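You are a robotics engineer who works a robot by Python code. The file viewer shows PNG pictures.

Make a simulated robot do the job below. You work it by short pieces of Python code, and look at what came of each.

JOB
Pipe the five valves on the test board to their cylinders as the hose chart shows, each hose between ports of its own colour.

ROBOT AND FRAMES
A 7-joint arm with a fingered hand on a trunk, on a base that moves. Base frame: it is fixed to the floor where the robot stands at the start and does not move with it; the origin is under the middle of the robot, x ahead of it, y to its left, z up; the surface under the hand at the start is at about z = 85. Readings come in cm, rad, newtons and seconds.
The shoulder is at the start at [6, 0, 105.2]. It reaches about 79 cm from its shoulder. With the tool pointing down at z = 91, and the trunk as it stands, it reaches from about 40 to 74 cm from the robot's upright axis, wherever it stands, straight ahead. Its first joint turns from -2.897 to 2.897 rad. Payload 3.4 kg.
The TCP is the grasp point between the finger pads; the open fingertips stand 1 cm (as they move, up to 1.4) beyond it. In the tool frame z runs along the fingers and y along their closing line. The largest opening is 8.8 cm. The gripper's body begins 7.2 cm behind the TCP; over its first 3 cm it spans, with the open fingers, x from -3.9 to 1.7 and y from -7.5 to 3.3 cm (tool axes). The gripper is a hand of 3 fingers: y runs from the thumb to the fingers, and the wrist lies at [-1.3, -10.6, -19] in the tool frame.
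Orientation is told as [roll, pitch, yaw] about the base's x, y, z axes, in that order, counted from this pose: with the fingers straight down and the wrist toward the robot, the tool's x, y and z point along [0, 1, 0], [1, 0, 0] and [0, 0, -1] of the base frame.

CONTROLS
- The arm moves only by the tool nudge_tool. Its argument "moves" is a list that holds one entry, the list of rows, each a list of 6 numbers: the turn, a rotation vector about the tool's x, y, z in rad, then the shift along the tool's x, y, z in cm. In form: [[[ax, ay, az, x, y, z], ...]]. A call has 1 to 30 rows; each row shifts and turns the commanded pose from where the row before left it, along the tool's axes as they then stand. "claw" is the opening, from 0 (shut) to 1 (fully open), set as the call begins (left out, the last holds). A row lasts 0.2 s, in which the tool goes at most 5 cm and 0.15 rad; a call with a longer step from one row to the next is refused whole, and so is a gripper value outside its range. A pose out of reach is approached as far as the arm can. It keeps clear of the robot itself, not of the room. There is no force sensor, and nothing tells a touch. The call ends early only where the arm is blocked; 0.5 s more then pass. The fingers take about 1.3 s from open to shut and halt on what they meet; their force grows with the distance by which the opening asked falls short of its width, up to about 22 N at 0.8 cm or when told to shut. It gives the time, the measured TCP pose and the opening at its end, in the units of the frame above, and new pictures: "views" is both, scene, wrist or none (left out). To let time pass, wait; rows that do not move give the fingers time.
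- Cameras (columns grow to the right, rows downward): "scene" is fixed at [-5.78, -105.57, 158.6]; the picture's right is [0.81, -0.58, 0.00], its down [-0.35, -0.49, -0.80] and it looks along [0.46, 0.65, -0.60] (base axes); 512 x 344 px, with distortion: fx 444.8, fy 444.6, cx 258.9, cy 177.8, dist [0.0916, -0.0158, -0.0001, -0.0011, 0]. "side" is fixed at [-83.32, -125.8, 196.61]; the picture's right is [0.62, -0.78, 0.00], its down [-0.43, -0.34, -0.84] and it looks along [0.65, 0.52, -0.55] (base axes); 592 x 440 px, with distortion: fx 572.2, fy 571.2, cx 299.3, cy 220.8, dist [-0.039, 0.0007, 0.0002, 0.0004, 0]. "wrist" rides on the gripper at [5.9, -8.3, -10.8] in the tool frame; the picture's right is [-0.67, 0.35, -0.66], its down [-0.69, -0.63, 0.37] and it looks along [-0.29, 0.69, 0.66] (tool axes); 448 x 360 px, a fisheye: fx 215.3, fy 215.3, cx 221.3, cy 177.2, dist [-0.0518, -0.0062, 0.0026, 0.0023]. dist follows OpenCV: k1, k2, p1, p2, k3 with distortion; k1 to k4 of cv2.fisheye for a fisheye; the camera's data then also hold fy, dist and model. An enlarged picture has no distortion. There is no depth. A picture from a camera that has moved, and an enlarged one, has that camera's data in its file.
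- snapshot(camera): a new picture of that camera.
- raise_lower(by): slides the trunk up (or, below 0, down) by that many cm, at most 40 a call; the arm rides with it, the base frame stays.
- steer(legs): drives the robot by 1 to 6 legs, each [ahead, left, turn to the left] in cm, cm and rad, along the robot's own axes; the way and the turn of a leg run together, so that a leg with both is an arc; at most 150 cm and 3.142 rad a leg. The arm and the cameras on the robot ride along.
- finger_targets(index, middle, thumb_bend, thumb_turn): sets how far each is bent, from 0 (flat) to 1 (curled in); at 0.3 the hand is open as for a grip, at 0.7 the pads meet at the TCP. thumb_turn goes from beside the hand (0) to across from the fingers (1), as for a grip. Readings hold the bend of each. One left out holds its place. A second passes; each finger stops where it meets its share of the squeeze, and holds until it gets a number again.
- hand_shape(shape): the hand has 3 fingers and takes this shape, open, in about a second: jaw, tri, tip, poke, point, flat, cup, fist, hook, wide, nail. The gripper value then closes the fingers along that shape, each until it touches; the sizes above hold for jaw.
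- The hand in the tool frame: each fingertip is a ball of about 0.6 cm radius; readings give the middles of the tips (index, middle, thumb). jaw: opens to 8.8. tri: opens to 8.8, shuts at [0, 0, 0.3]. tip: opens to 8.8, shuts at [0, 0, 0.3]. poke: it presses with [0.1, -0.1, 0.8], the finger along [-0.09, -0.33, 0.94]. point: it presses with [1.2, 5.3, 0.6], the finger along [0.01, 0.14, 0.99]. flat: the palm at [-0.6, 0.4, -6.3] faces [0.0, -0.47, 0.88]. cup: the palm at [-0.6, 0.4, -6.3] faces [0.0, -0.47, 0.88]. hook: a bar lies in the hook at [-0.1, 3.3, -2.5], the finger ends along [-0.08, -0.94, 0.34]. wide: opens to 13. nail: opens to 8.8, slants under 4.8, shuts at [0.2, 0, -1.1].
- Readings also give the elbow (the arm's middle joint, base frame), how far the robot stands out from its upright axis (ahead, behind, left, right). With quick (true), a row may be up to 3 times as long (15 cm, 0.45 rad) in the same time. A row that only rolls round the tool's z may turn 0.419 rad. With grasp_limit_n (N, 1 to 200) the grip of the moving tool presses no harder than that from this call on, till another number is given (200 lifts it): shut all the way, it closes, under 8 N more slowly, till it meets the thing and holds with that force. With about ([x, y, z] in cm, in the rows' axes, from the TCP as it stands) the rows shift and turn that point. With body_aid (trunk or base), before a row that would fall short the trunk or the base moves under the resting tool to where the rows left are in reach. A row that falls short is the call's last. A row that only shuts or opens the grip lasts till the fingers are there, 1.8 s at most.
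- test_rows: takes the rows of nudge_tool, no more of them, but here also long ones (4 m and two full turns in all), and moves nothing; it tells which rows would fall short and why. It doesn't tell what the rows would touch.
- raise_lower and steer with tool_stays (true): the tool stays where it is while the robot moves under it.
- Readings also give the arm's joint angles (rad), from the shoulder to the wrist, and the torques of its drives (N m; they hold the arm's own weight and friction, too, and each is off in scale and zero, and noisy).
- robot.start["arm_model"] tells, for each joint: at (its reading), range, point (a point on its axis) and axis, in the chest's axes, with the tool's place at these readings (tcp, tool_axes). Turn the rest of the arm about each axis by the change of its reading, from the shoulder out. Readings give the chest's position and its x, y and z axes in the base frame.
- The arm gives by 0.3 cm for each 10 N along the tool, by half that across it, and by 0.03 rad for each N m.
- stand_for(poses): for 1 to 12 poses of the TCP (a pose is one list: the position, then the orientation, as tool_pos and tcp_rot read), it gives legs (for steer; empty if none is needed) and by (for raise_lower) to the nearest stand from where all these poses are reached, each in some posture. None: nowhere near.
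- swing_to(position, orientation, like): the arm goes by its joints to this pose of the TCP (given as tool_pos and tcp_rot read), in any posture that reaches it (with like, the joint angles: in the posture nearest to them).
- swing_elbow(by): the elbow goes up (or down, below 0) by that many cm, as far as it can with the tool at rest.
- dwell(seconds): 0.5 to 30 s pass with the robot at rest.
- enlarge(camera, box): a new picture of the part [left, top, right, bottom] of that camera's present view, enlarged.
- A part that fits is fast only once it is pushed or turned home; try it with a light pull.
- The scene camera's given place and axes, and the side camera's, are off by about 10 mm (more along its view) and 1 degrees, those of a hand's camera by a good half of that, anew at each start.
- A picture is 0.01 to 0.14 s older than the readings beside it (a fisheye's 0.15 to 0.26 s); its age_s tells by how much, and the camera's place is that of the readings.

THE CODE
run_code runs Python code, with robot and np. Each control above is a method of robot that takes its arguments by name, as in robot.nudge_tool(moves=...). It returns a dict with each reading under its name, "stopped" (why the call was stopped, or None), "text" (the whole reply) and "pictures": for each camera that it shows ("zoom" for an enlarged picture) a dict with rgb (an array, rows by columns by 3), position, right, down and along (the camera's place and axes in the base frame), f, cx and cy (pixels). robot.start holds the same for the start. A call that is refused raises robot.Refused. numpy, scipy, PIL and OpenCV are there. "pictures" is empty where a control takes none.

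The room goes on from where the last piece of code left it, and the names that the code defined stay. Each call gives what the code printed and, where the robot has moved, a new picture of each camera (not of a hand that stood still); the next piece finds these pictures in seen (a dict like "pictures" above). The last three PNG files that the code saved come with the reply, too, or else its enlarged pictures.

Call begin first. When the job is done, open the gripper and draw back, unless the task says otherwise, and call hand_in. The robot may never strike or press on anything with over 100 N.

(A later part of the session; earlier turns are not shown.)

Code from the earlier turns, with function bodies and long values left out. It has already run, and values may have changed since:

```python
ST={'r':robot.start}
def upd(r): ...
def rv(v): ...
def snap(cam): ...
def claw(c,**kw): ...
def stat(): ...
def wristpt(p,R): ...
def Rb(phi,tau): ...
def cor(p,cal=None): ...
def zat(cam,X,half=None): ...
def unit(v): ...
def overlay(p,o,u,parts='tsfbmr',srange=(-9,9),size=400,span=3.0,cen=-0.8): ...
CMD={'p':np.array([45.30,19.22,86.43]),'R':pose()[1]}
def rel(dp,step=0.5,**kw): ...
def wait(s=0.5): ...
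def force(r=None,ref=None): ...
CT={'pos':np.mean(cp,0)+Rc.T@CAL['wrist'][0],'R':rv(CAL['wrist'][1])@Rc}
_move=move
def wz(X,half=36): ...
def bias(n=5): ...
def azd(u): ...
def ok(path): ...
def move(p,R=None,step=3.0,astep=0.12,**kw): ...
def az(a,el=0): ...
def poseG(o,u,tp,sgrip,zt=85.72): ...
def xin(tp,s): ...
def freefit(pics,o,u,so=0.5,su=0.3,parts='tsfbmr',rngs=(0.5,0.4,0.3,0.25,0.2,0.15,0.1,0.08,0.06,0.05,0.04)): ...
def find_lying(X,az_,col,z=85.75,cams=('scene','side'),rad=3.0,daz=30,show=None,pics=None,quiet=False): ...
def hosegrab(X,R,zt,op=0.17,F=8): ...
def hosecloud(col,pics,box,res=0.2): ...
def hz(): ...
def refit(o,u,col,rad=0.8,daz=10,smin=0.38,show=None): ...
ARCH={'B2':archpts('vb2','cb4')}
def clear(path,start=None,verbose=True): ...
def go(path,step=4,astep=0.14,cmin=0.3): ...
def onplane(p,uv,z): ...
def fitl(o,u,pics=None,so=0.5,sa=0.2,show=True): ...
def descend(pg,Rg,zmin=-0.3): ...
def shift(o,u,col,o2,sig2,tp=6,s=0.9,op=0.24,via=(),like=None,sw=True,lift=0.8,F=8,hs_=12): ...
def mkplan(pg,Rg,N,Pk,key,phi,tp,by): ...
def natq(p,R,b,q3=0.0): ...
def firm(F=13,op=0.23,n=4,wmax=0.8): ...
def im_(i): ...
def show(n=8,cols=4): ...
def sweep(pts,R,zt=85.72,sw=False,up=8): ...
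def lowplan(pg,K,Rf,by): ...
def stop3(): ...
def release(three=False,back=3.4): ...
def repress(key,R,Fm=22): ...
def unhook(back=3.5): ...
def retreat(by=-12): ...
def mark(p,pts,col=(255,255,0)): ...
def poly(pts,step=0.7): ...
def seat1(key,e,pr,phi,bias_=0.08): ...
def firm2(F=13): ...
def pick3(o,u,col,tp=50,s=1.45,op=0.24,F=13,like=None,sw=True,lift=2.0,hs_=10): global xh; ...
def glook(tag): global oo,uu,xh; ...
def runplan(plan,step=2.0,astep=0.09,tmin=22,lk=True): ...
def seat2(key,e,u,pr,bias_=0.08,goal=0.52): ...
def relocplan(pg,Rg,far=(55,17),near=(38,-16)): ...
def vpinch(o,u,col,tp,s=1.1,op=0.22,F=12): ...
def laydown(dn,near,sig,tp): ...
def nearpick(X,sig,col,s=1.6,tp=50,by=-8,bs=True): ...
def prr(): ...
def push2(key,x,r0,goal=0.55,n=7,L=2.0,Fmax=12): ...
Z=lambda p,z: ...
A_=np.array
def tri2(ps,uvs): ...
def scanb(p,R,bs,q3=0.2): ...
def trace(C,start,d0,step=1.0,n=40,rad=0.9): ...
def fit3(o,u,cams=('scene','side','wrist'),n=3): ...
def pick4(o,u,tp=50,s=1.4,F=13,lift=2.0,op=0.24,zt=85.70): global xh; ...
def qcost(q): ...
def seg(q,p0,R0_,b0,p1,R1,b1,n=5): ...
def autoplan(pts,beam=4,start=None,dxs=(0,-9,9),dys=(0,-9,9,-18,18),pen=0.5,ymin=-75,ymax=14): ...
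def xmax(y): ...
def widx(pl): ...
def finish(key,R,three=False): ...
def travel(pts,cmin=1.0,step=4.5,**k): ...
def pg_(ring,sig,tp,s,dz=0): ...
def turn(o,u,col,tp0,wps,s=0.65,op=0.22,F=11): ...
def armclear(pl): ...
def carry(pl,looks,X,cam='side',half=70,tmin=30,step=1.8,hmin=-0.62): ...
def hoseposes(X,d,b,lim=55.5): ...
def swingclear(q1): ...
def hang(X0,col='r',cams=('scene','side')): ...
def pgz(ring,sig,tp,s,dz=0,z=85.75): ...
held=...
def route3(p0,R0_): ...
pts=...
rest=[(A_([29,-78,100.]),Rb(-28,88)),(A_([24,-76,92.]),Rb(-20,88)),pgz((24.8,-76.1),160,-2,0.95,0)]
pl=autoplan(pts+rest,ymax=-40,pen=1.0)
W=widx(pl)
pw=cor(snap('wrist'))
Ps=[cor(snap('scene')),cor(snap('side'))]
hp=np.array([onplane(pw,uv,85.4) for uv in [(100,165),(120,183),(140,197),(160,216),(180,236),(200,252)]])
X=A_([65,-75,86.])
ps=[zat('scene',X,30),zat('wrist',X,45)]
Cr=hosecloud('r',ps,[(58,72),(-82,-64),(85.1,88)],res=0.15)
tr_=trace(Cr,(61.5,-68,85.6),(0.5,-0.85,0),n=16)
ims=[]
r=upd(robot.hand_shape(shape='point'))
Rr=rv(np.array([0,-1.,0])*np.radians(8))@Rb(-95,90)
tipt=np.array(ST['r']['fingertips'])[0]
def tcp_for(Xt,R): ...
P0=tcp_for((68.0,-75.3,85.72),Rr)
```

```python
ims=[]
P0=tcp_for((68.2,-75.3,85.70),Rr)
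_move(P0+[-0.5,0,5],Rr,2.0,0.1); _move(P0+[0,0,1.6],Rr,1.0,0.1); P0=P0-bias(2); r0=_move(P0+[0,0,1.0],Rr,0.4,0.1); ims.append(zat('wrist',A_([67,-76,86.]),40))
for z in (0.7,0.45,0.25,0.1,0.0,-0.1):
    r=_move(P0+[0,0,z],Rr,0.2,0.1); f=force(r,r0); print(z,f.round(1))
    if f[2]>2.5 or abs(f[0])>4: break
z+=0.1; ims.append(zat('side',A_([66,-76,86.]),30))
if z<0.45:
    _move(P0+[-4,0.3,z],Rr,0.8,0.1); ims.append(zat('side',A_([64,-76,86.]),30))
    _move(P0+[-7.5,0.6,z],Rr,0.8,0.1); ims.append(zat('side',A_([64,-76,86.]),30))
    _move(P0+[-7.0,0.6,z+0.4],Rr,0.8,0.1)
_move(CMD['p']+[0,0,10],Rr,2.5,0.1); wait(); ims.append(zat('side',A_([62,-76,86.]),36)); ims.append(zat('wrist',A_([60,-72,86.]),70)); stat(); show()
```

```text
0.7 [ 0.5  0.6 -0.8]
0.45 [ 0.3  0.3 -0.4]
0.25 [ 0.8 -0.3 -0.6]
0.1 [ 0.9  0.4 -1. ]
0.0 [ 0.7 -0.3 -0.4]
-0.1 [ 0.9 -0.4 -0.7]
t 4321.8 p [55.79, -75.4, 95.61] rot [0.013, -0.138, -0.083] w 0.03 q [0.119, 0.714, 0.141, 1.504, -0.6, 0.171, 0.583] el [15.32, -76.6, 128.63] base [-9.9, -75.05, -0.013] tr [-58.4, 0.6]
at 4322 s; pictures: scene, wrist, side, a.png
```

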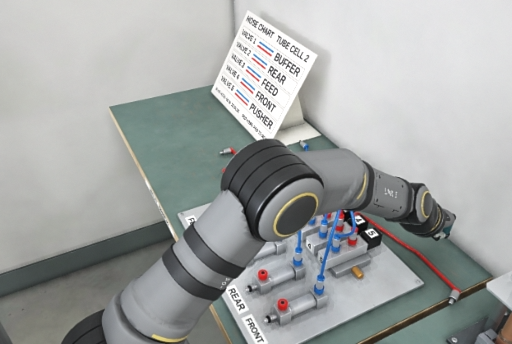

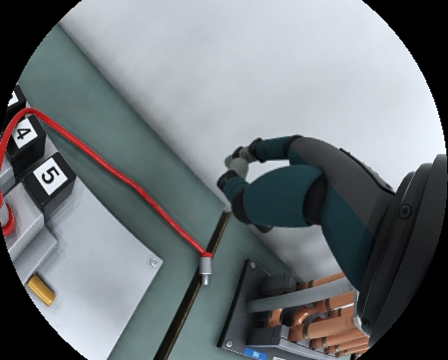

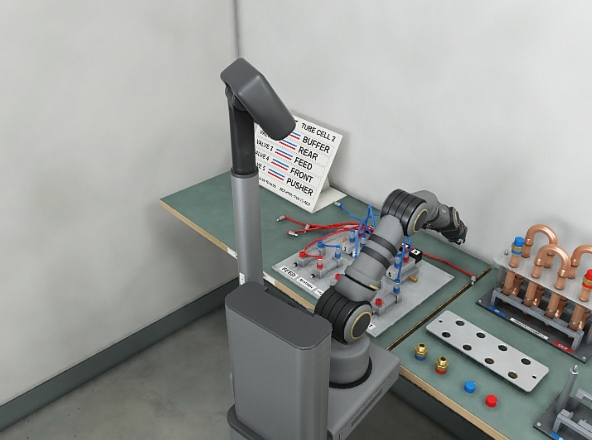

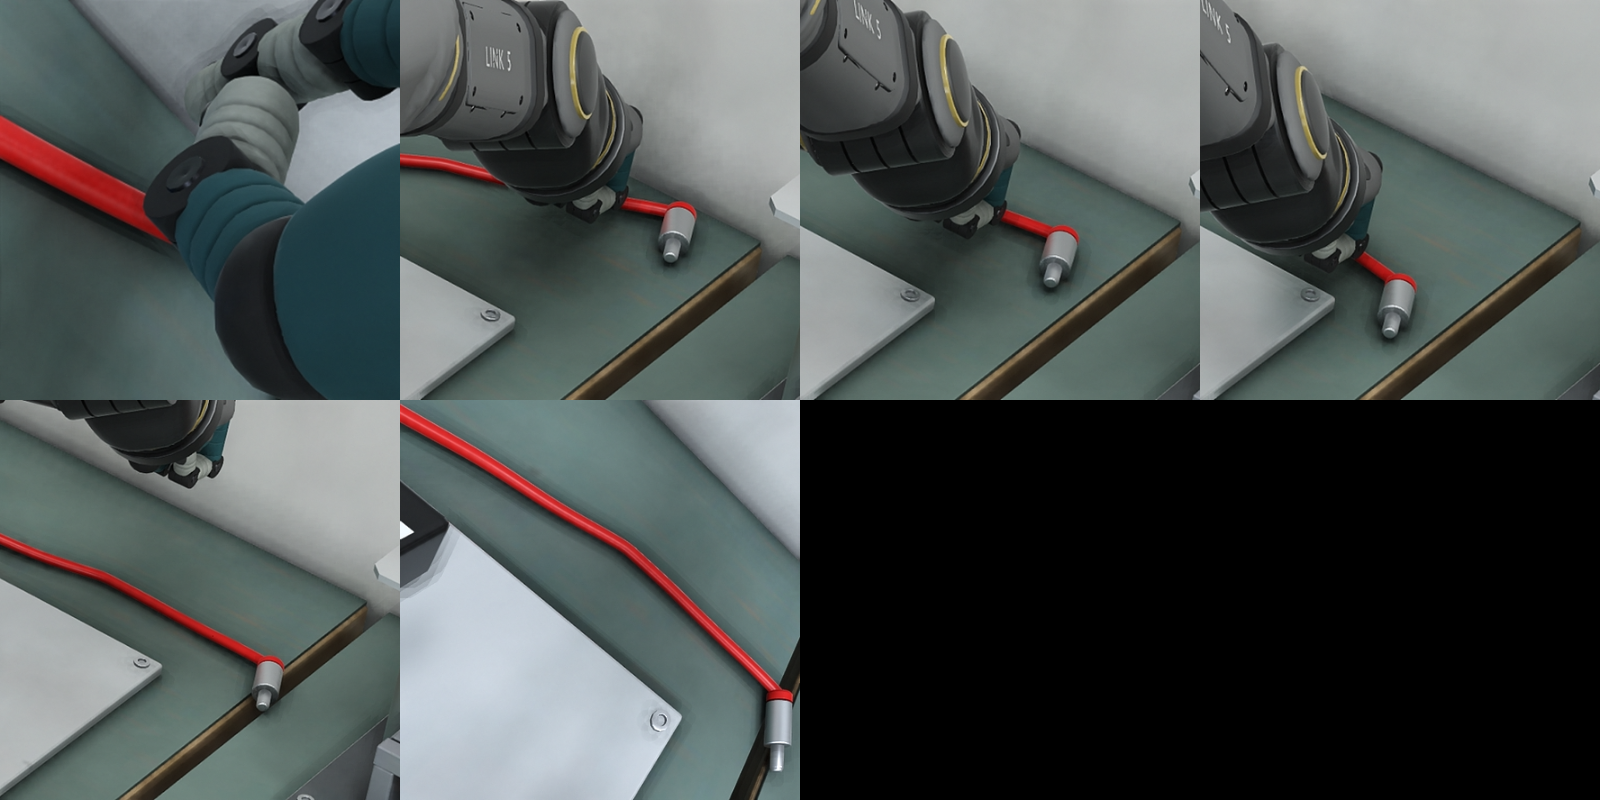

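```python
ims=[]
r=upd(robot.hand_shape(shape='tip')); claw(0.2,grasp_limit_n=12); wait(0.8); print(ST['r']['fingertips'])
R_=Rb(-92,82); go([(A_([60,-78,92.]),R_)]); wait()
X=A_([60,-78,85.6]); ps=[zat('scene',X,28),zat('wrist',X,45)]
pw=cor(snap('wrist'))
Cr=hosecloud('r',[ps[1]],[(56,64),(-84,-70),(85.4,85.55)],res=0.1); tr_=trace(Cr,(60.6,-72,85.45),(0,-1,0),n=12); print(tr_.round(2))
ims+=[mark(p,tr_) for p in ps]; stat(); show()
```

```text
[[-0.03, 1.47, 0.38], [-0.67, -0.31, -3.98], [0.0, -1.6, 0.28]]
[[ 60.83 -73.11  85.45]
 [ 60.73 -74.32  85.45]
 [ 60.51 -75.49  85.45]
 [ 60.29 -76.65  85.45]
 [ 60.07 -77.83  85.45]
 [ 59.86 -79.    85.45]
 [ 59.62 -80.15  85.45]
 [ 59.29 -81.3   85.45]
 [ 59.34 -82.22  85.45]]
t 4326.9 p [60.28, -77.96, 91.81] rot [-0.14, 0.004, -0.032] w 1.7 q [0.152, 1.054, 0.264, 0.981, -0.613, 0.529, 0.321] el [20.13, -77.78, 121.4] base [-9.9, -75.05, -0.013] tr [-58.4, 0.6]
at 4327 s; pictures: scene, wrist, side, a.png
```

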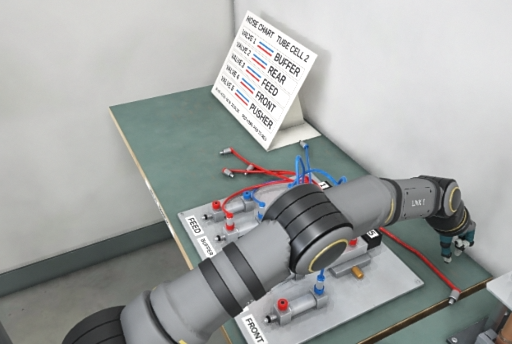

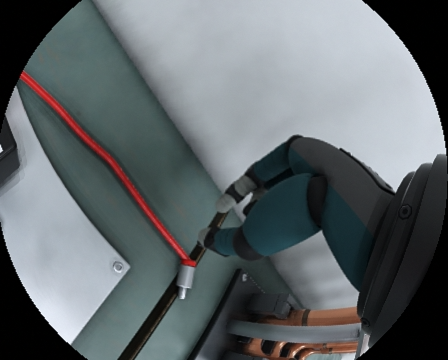

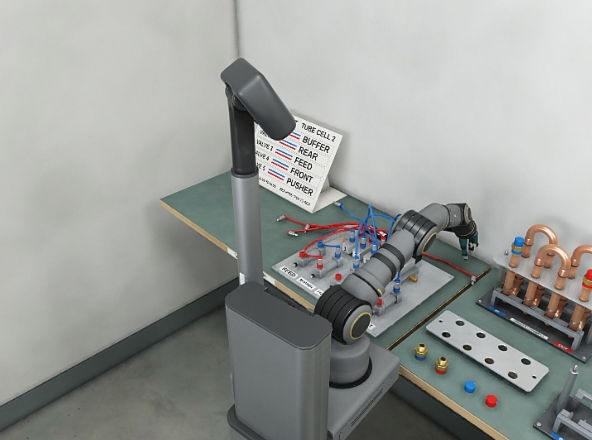

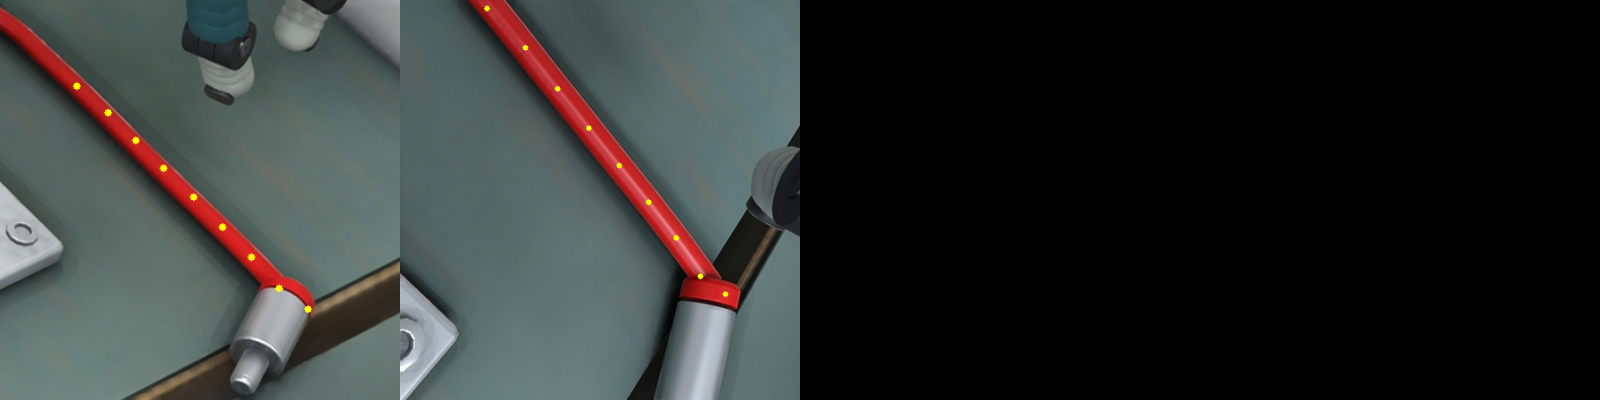

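```python
ims=[]
R_=Rb(-101,83)
pts=[(A_([59.5,-78,92.]),R_),(A_([58,-77,104.]),Rb(-101,86)),(A_([55,-77,116.]),Rb(-105,90)),(A_([42,-80,116.]),Rb(-125,90)),(A_([32,-78,108.]),Rb(-145,88)),(A_([25.5,-75.3,96.]),Rb(-160,86)),(A_([28.3,-75.3,86.]),Rb(-165,86))]
if hosegrab(A_([59.75,-78.8]),R_,85.68,op=0.2,F=12):
    rel([0,0,1.5],step=0.6); wait(); ims.append(hz()); print(held())
    clear(pts); pl=autoplan(pts,ymax=-40,pen=1.0); W=widx(pl)
    if armclear(pl)>1.5:
        for k,s_ in enumerate(pl[:W[3]+1]):
            if not runplan([s_],step=1.8,astep=0.1,lk=False): break
            if k in W[1:]: wait(); ims.append(zat('side',A_([50,-68,100.]),70)); print(k,held())
        ims.append(zat('scene',A_([50,-68,100.]),70)); ims.append(zat('wrist',A_([50,-64,96.]),70))
stat(); show()
```

```text
touch -0.1 [0.04 0.   3.05]
hose pinch w 1.34 [[0.26, 0.71, 0.22], [-0.71, -0.06, -5.01], [-0.01, -0.88, 0.11]]
1.54
clear [(0, 3.7, 'idx', 'wall'), (1, 4.0, 'idx', 'wall'), (2, 5.7, 'idx', 'wall'), (3, 10.1, 'idx', 'wall'), (4, 10.6, 'idx', 'cu'), (5, 6.0, 'cam', 'B2'), (6, 0.6, 'cam', 'B4')]
plan cost 1.3 q [ 0.01  0.66  0.04  1.91 -1.06  0.78  2.16] [0, 1, 2, 3, (-18.9, -66.0), 5, 6, 7]
forearm clear (5.5, 7)
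1 1.47
2 1.47
3 1.47
t 4345.8 p [42.13, -80.06, 116.14] rot [0.0, -0.003, -0.609] w 0.64 q [0.208, 0.079, 0.222, 1.655, -0.473, 0.909, 0.806] el [1.59, -75.31, 136.93] base [-9.9, -75.05, -0.013] tr [-58.4, 0.6]
at 4346 s; pictures: scene, wrist, side, a.png
```

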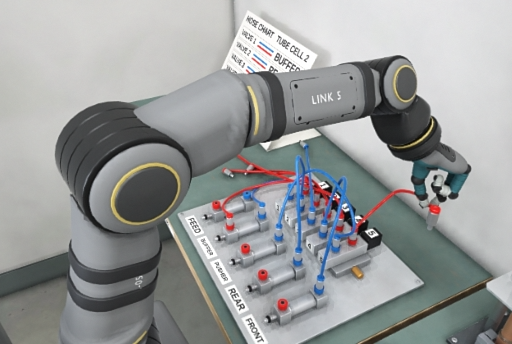

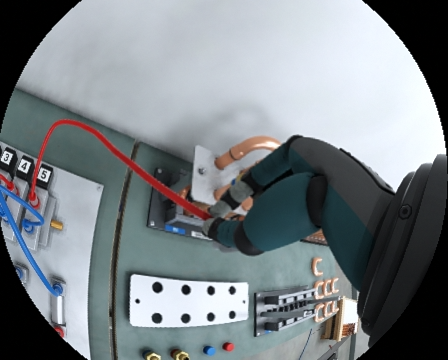

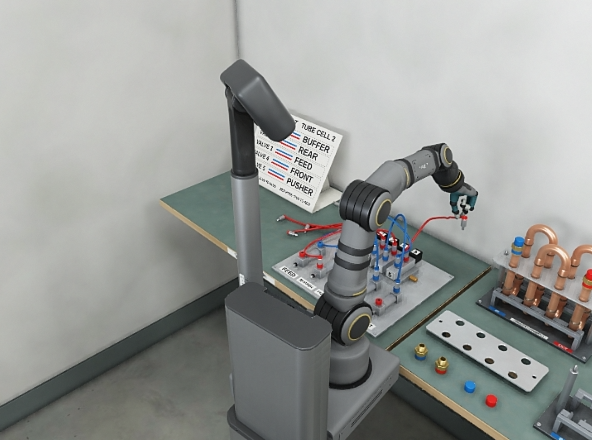

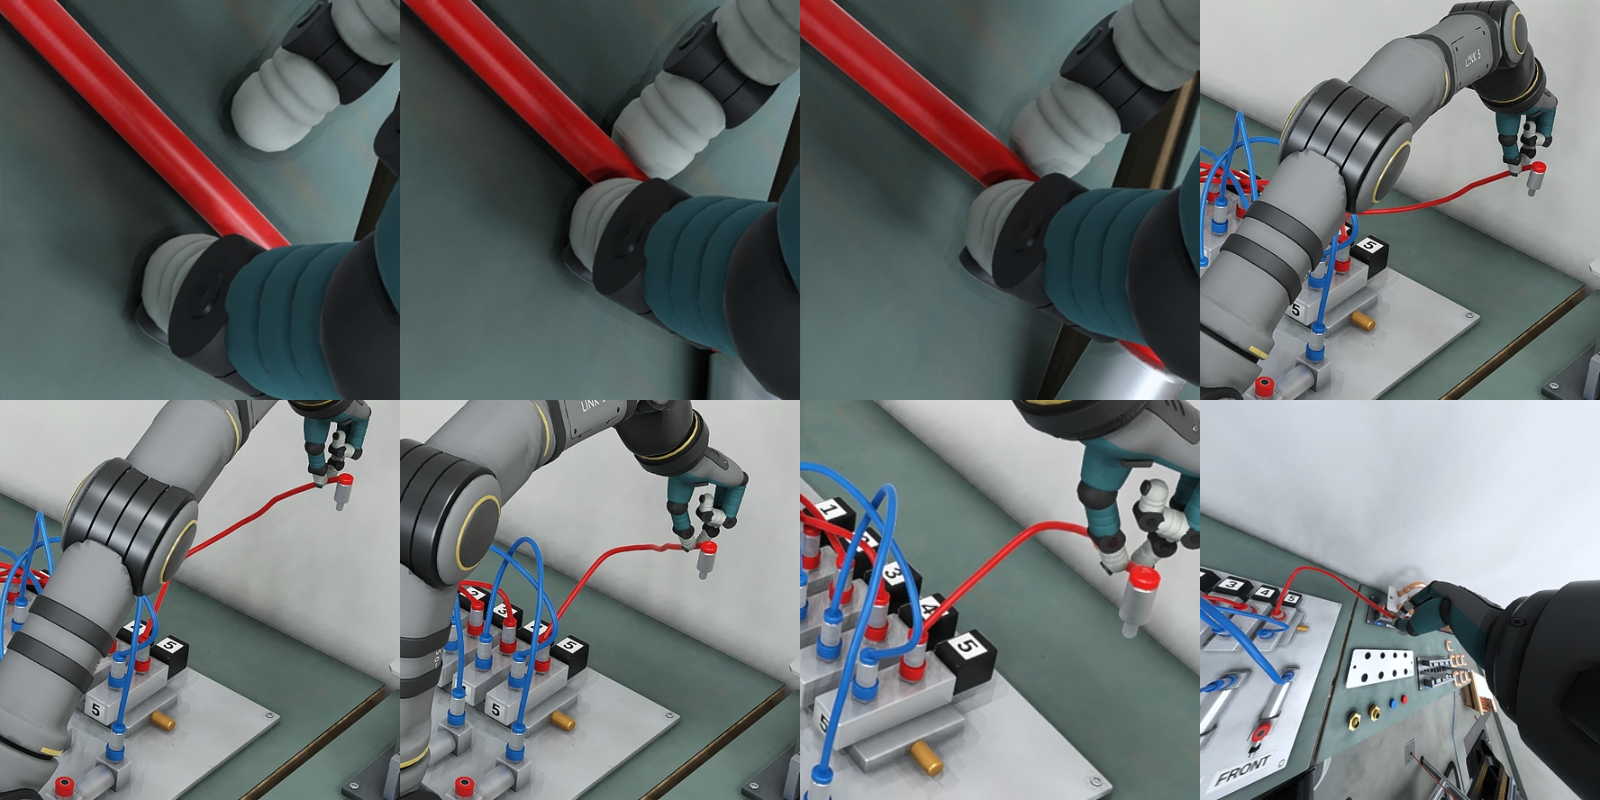

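```python
ims=[]
Rs=Rb(-152,88); hh=az(-152); T_=A_([19.8,-74.4,85.05]); Pt=T_-2.7*hh+[0,0,3.9+0.3]
pts=[(A_([32,-78,108.]),Rb(-140,88)),(Pt+[1,0,8],Rs),(Pt+[0,0,2],Rs)]; end=[(Pt+[3.8,-0.8,-3.2],Rs)]
clear(pts+end); pl=autoplan(pts+end,ymax=-40,pen=1.0); W=widx(pl)
if armclear(pl)>1.5:
    runplan(pl[:W[-1]],step=1.8,astep=0.1,lk=False); wait(1.5); print(held())
    ims+=[zat('side',T_+[0,0,4],30),zat('side',A_([40,-70,92.]),70),zat('wrist',T_+[0,0,3],50),zat('scene',A_([44,-68,92.]),70)]
stat(); show()
```

```text
clear [(0, 10.7, 'idx', 'cu'), (1, 8.9, 'cam', 'B2'), (2, 8.8, 'cam', 'B2'), (3, 5.7, 'cam', 'B2')]
plan cost 1.5 q [-0.18  0.58  0.13  2.07 -1.18  0.78  2.34] [(-18.9, -75.0), 1, 2, 3, 4]
forearm clear (10.1, 4)
base [-18.96, -74.58, -0.012] None
1.47
t 4358.4 p [22.19, -73.18, 91.21] rot [-0.034, 0.006, -1.081] w 0.64 q [-0.164, 0.34, 0.197, 2.239, -1.065, 0.827, 2.258] el [-1.17, -72.44, 134.95] base [-18.94, -74.58, -0.012] tr [-58.5, 0.5]
at 4359 s; pictures: scene, wrist, side, a.png
```

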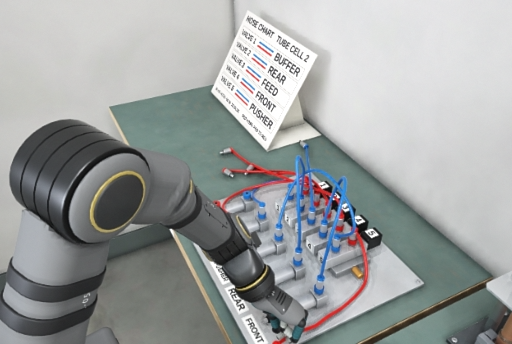

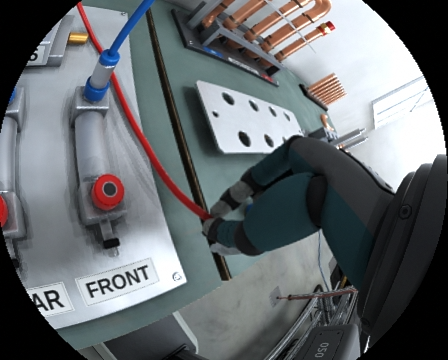

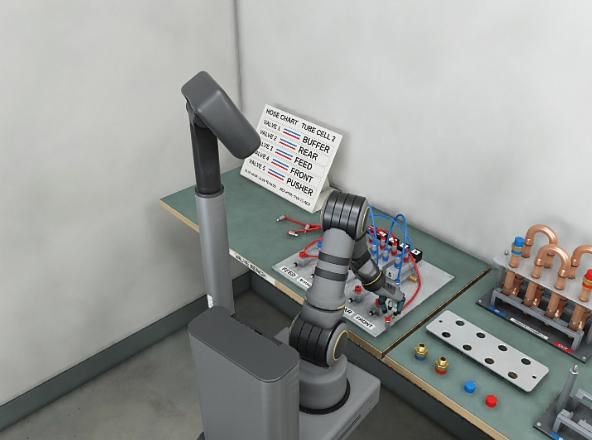

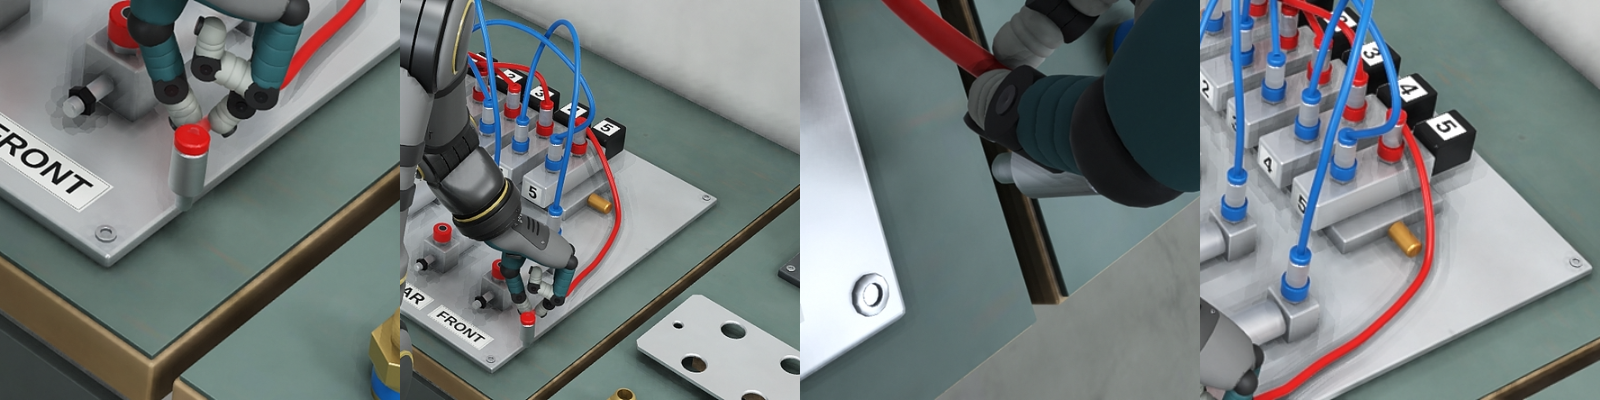

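```python
ims=[]
p0=CMD['p'].copy(); p0[2]=89.15
move(p0+[0,0,0.3],step=0.6); move(p0+[0.3,-0.05,-0.15],step=0.3); ims.append(zat('side',T_+[2,0,2],30))
for a in (25,45,65,80):
    move(p0+3.9*np.sin(np.radians(a))*az(-12)+[0,0,-3.9*(1-np.cos(np.radians(a)))*0.86-0.1],step=0.5)
    if a in (45,80): ims.append(zat('side',T_+[2,0,2],30))
stat(); claw(0.22); wait(); rel([0,0,6],step=1.5); wait(); ims+=[zat('side',T_+[2,0,2],30),zat('wrist',T_+[2,0,1],50)]; show()
```

```text
t 4366.7 p [25.82, -73.85, 86.35] rot [-0.03, -0.001, -1.081] w 0.6 q [-0.145, 0.585, 0.164, 2.077, -1.206, 0.789, 2.36] el [3.99, -71.67, 130.99] base [-18.95, -74.58, -0.012] tr [-58.5, 0.5]
at 4371 s; pictures: scene, wrist, side, a.png
```

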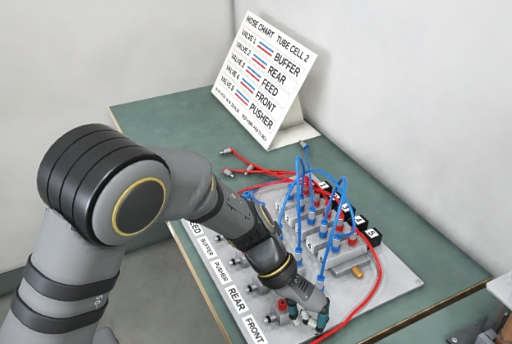

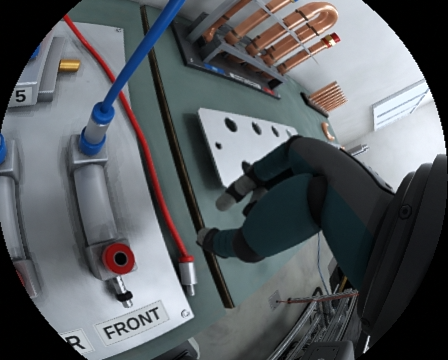

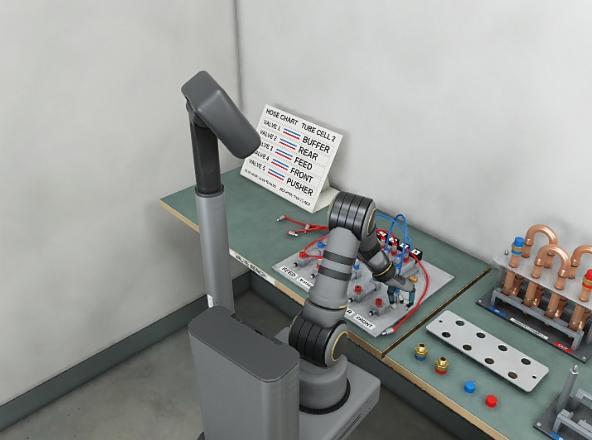

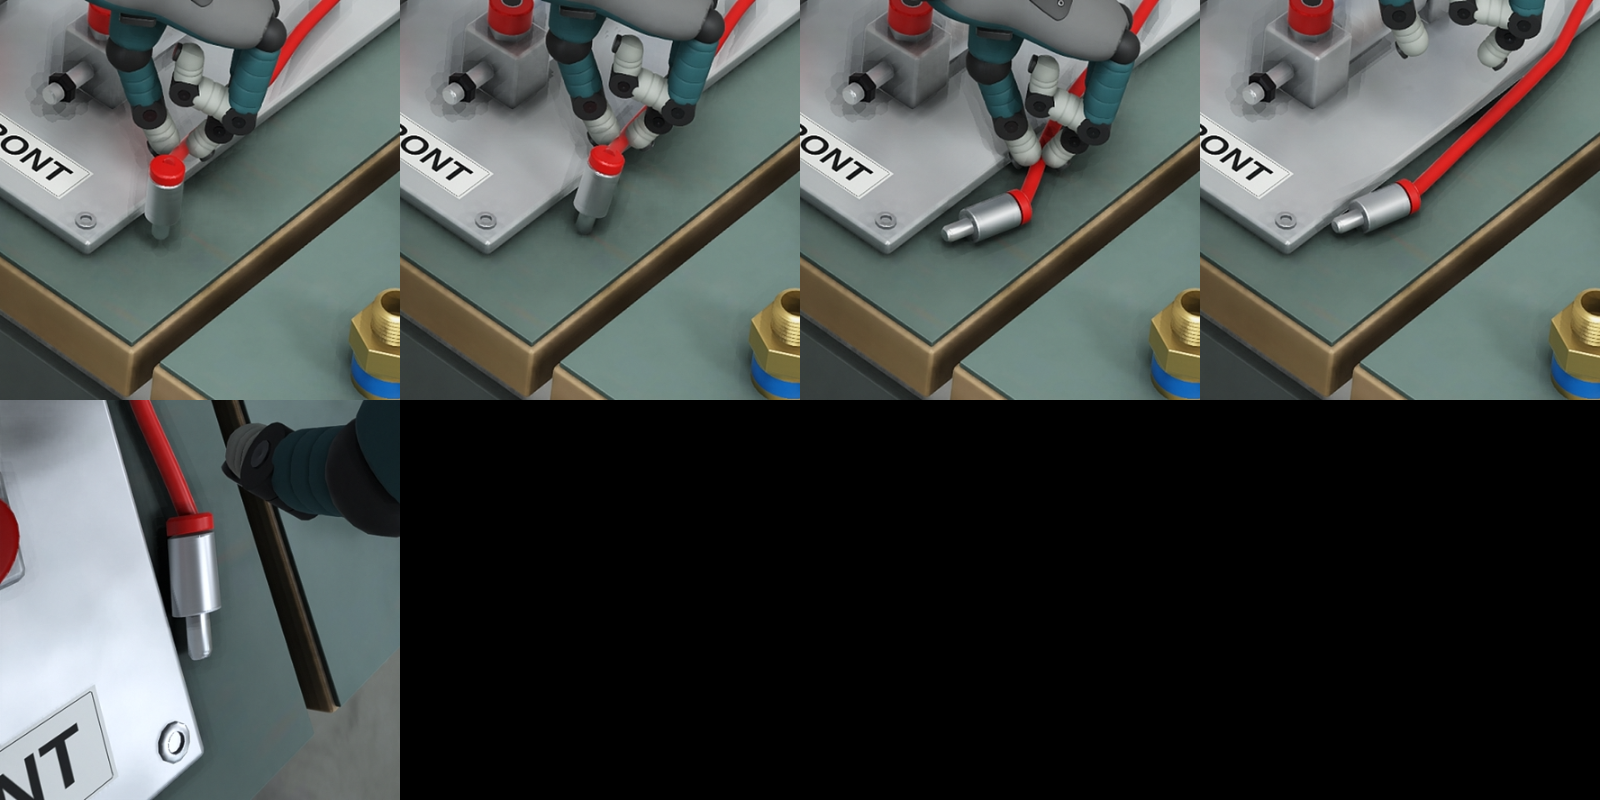

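```python
ims=[]
X=A_([22.5,-73.8,85.75]); o,u=find_lying(X,155,'r',rad=1.5,daz=14,pics=[zat('side',X),zat('wrist',X,36)],show=ims)
def poseR(o,u,tp,s,roll,dz=0):
    p,R=poseG(o,u,tp,s,85.72); c=p+R@A_([0.05,-0.05,0.3]); Rr=rv(u*np.radians(roll))@R
    return c+[0,0,dz]-Rr@A_([0.05,-0.05,0.3]),Rr
pg,Rg=poseR(o,u,6,0.9,-14,0.36); print(Rg[:,1])
pd,Rd=poseR(A_([25.6,-75.7,85.75]),az(158),6,0.9,-14,0.36)
pts=[(CMD['p']+[0,-1,5],Rb(-100,90)),(pg+[0,0,7],Rg)]; clear(pts+[(pg,Rg),(pd,Rd)]); pl=autoplan(pts+[(pg,Rg),(pd,Rd)],ymax=-40,pen=0.6); W=widx(pl)
if Rg[2,1]>0.1 and armclear(pl)>1.5:
    claw(0.22); runplan(pl[:W[2]],step=3,astep=0.14,lk=False); wait(); stat()
    o,u,sc=refit(o,u,'r',smin=0.33,show=ims)
show()
```

```text
plug [ 20.95 -73.05  85.75] az 166.6 scores 4.1 0.21
[0.23 0.94 0.24]
clear [(0, 6.2, 'cam', 'B2'), (1, 7.9, 'idx', 'B4'), (2, 10.0, 'knk', 'B4'), (3, 7.2, 'idx', 'B4')]
plan cost 5.5 q [ 1.38  1.56  1.29  1.79 -0.71  0.87 -1.22] [(-27.9, -56.6), 1, 2, (-18.9, -74.6), 4, 5]
forearm clear (11.8, 0)
base [-28.1, -56.99, -0.014] None
base [-18.54, -74.41, -0.011] None
t 4386.0 p [21.85, -73.4, 93.33] rot [0.102, -0.244, 1.338] w 1.93 q [1.468, 1.429, 1.421, 1.99, -0.621, 0.97, -1.192] el [-7.18, -99.8, 114.81] base [-18.54, -74.4, -0.011] tr [-58.8, 0.2]
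  refit [ 20.82 -73.57] az 176.5 sc 0.19
at 4386 s; pictures: scene, wrist, side, a.png
```

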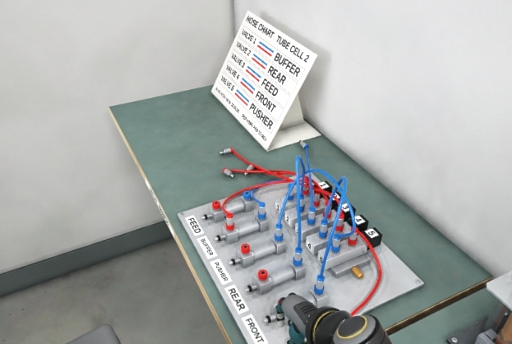

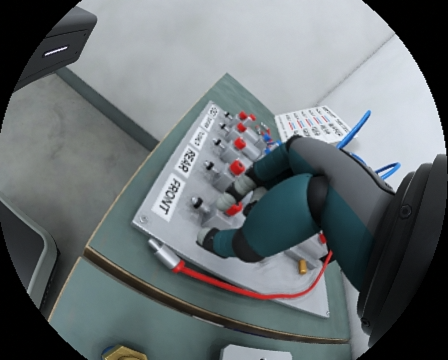

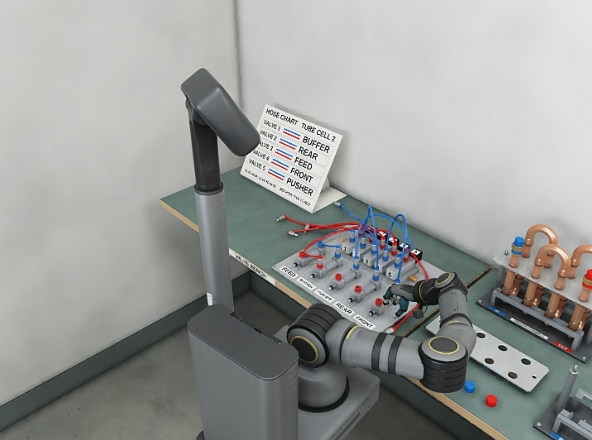

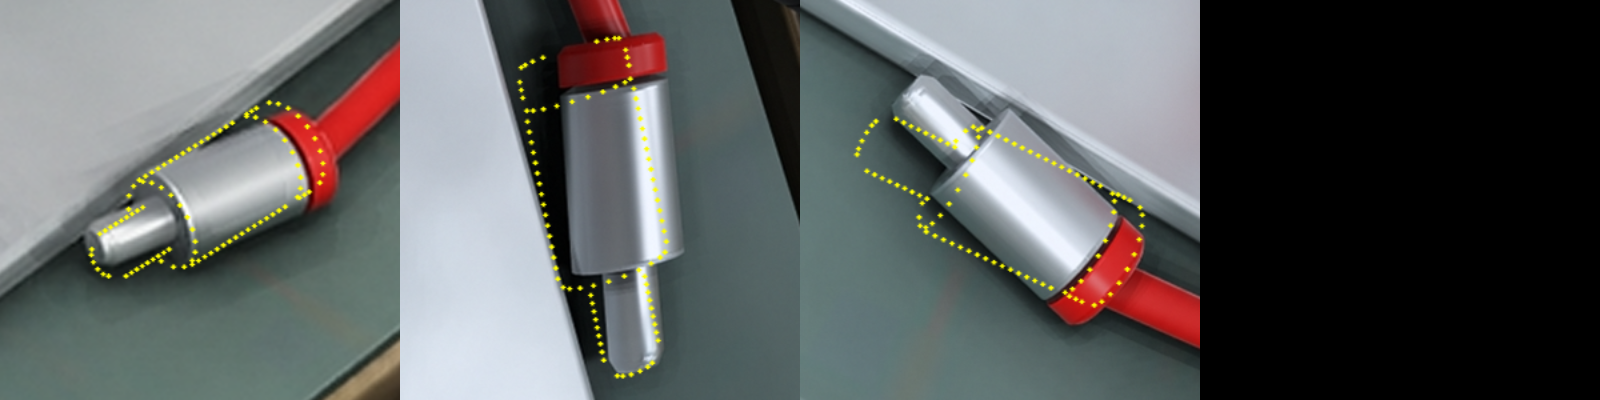

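```python
import time, inspect
ims=[]
w=snap('wrist'); ims.append(w['rgb']); ims.append(wz(A_([21,-73.2,85.75]),45)['rgb'] if isinstance(wz(A_([21,-73.2,85.75]),45),dict) else wz(A_([21,-73.2,85.75]),45))
ims.append(zat('scene',A_([24,-72,86.]),45)); show()
```

```text
at 4386 s; pictures: a.png
```

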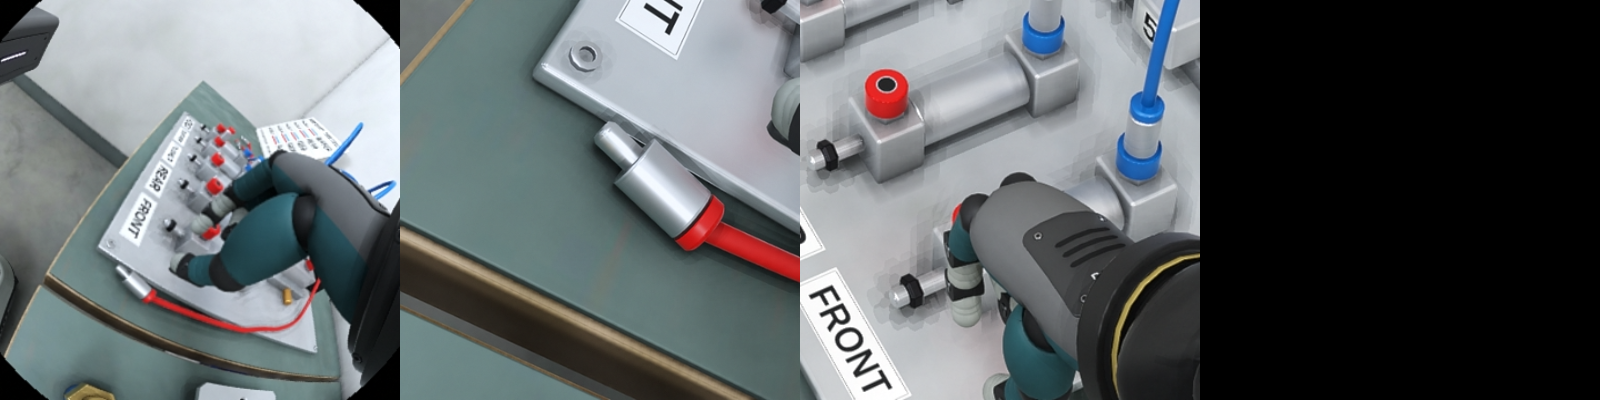

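```python
ims=[]
z1=wz(A_([21,-73.2,85.75]),30)
z0=wz(A_([21,-73.2,85.75]),45); print(z0['rgb'].shape)
sc_=z0['rgb'].shape[0]/400
for nm,px in (('tip',(205,131)),('shoulder',(236,162)),('ringend',(305,229)),('hose',(398,268)),('corner',(135,72)),('edge',(398,222))):
    print(nm,[onplane(z0,A_(px)*sc_,zz).round(2) for zz in (85.75,)])
```

```text
(448, 448, 3)
tip [array([ 20.01, -72.68,  85.75])]
shoulder [array([ 21.07, -73.15,  85.75])]
ringend [array([ 23.43, -74.16,  85.75])]
hose [array([ 26.55, -74.25,  85.75])]
corner [array([ 17.77, -71.92,  85.75])]
edge [array([ 26.42, -72.98,  85.75])]
at 4386 s; pictures: 7671_zoom.png, 7672_zoom.png
```

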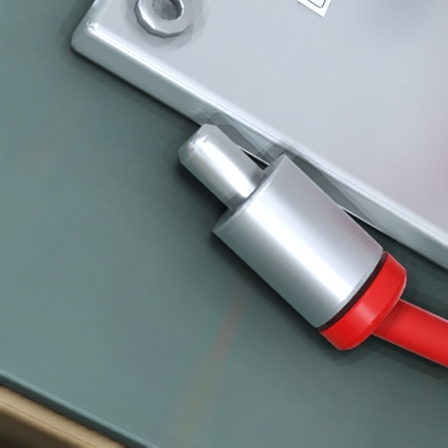

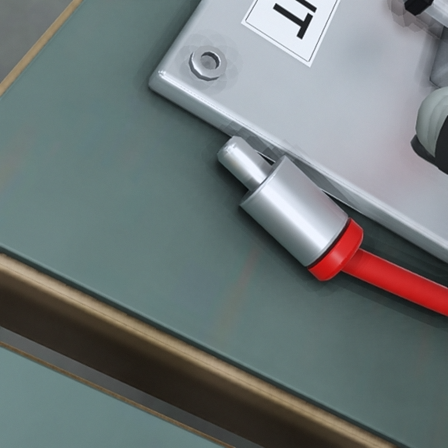

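```python
ims=[]
o,u,s=freefit([z1],A_([21.07,-73.15,85.75]),az(157),so=0.3,su=0.2); print(o,u,azd(u),s); ims.append(overlay(z1,o,u))
o2,u2,s2=refit(A_([21.07,-73.15,85.75]),az(157),'red',rad=0.4,daz=6,show=ims); show()
```

```text
[ 20.97 -73.2   85.87] [-0.86  0.48 -0.18] 150.68456517517595 0.6660482979754675
  refit [ 20.87 -73.27] az 145.2 sc 0.18
at 4386 s; pictures: a.png
```

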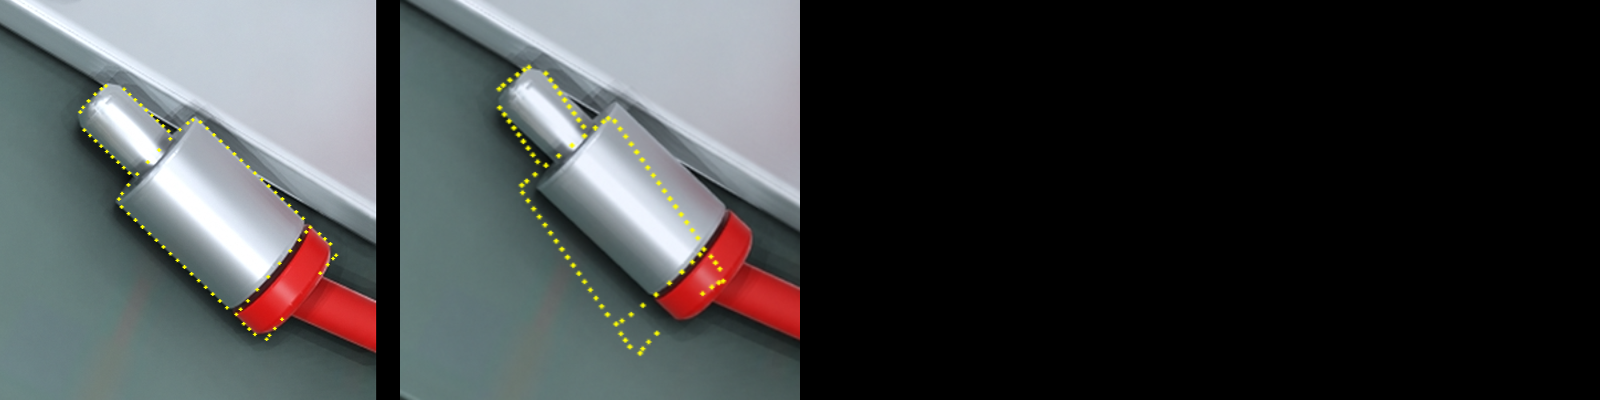

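```python
def poseS(o,u,tp,s,roll=0,d=0):
    u=unit(u); y0=unit(np.cross(u,[0,0,1.])); n0=np.cross(y0,u); r=np.radians(roll); y=y0*np.cos(r)+n0*np.sin(r); n=np.cross(y,u); t=np.radians(tp)
    R=np.c_[u*np.cos(t)+n*np.sin(t),y,u*np.sin(t)-n*np.cos(t)]
    return o-s*u-R@A_([0.05,-0.05,0.3])-d*n,R
oR,uR=o.copy(),u.copy(); zA=z1
print(ST['r']['fingertips'])
for roll in (10,14,18):
    pg,Rg=poseS(oR,uR,52,1.35,roll)
    T_=A_(ST['r']['fingertips']); print(roll,'tips',(pg+T_@Rg.T).round(2).tolist(),'wrist',(pg+Rg@A_([-1.3,-10.6,-19])).round(1))
pg,Rg=poseS(oR,uR,52,1.35,14)
pl=autoplan([(pg+[0,0,7],Rg),(pg,Rg)])
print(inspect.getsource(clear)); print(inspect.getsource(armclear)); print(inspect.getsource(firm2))
clear([(pg+[0,0,7],Rg),(pg,Rg)])
```

```text
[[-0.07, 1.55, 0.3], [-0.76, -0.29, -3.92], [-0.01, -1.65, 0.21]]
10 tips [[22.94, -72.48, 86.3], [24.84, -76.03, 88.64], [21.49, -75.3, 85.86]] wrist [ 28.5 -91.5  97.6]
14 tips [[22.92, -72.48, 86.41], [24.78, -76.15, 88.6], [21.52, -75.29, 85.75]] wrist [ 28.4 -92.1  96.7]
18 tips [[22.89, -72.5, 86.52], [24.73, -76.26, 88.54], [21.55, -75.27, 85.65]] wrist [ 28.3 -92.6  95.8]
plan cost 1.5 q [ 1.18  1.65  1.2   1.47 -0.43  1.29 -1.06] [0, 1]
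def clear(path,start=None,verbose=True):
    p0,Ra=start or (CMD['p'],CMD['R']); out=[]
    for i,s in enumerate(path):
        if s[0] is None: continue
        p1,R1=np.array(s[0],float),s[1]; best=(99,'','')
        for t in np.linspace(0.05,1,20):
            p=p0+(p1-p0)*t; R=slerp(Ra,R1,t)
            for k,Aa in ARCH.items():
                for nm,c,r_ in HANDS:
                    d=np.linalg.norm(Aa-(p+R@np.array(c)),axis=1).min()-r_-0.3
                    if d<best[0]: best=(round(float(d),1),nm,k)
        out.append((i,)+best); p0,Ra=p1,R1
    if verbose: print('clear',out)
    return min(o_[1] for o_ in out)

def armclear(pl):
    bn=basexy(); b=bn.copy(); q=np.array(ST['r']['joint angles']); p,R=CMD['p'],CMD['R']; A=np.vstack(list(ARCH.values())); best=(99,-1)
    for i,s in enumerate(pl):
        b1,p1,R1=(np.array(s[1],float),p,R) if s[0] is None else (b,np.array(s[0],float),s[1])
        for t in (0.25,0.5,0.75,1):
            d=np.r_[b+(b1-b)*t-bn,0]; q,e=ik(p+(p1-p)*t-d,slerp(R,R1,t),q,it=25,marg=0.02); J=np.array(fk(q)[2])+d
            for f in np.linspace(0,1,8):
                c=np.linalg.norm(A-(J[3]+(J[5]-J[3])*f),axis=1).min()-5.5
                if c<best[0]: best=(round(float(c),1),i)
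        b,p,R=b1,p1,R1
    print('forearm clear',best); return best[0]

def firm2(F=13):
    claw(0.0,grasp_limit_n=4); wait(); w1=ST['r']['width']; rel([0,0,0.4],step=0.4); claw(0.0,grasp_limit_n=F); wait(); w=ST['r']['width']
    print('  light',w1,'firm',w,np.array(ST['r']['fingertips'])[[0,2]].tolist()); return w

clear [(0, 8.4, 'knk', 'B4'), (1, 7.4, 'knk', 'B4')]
at 4386 s; pictures: none, as the robot has not moved
```

```python
ims=[]; claw(0.24)
travel([(pg+[0,0,6],Rg)]); wait()
zB=wz(oR-0.8*uR,30)
o,u,s=freefit([zA,zB],oR,uR,so=0.3,su=0.2); print(o,u,azd(u),s); ims+=[overlay(zA,o,u),overlay(zB,o,u)]
ims.append(snap('wrist')['rgb']); ims.append(zat('side',A_([25,-75,88.]),50)); show()
```

```text
plan cost 0.8 q [ 1.22  1.54  1.29  1.56 -0.37  1.31 -0.97] [0]
[ 20.9  -73.18  85.89] [-0.91  0.42 -0.06] 155.30161170546225 0.632855089064591
at 4388 s; pictures: scene, wrist, side, a.png
```

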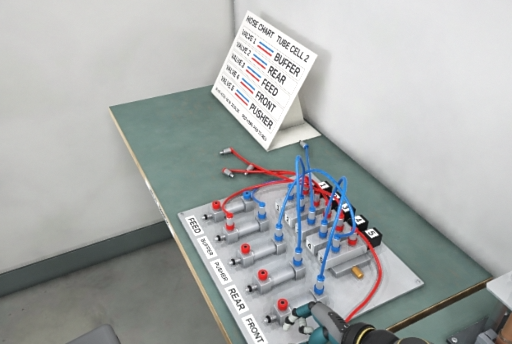

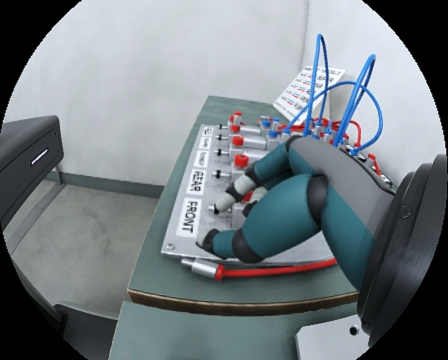

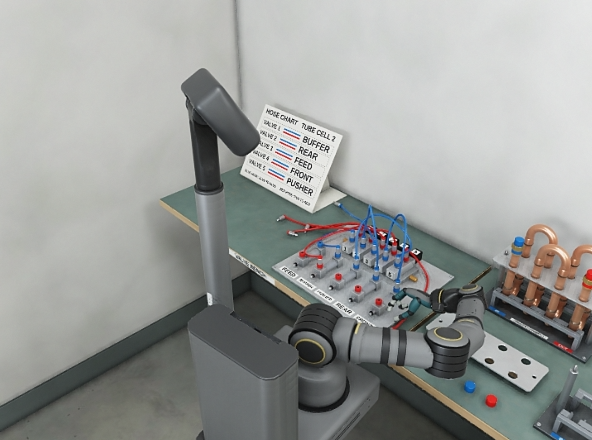

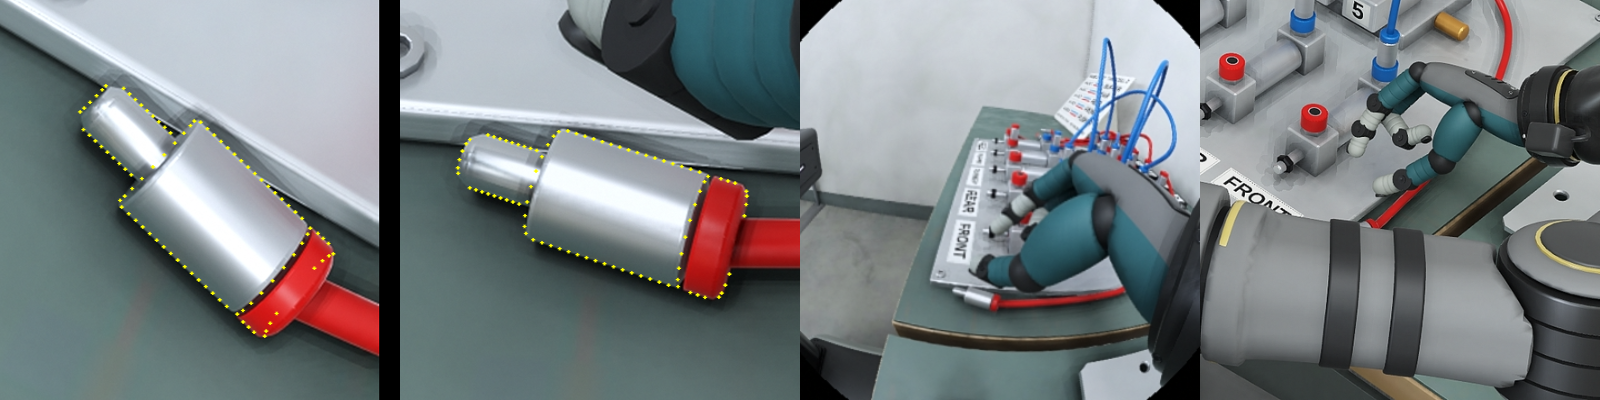

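```python
ims=[]; oR,uR=o.copy(),u.copy()
pg,Rg=poseS(oR,uR,51,1.4,14); T_=A_(ST['r']['fingertips']); tw=pg+T_@Rg.T; print(tw.round(2))
pg[2]+=max(85.68-tw[2,2],86.40-tw[0,2]); print((pg+T_@Rg.T).round(2))
descend(pg,Rg); ims.append(hz()['rgb']); rel([0,0,0.04]); firm2(14); xh=xin(51,1.65)
rel([0,0,1.0],step=0.6); wait(); glook('lift'); ims.append(snap('wrist')['rgb']); show()
```

```text
[[ 22.88 -72.36  86.28]
 [ 25.2  -75.95  88.11]
 [ 21.65 -75.22  85.59]]
[[ 22.88 -72.36  86.4 ]
 [ 25.2  -75.95  88.23]
 [ 21.65 -75.22  85.71]]
  touch [(0.06, 1.5), (-0.02, 3.0)] tips [86.5  85.96]
  light 0.7 firm 0.55 [[0.07, 0.72, 0.34], [0.14, -0.33, 0.25]]
lift h,s [-0.51  2.39] tau,psi [45.  6.] sc 0.23 w 0.01
at 4400 s; pictures: scene, wrist, side, a.png
```

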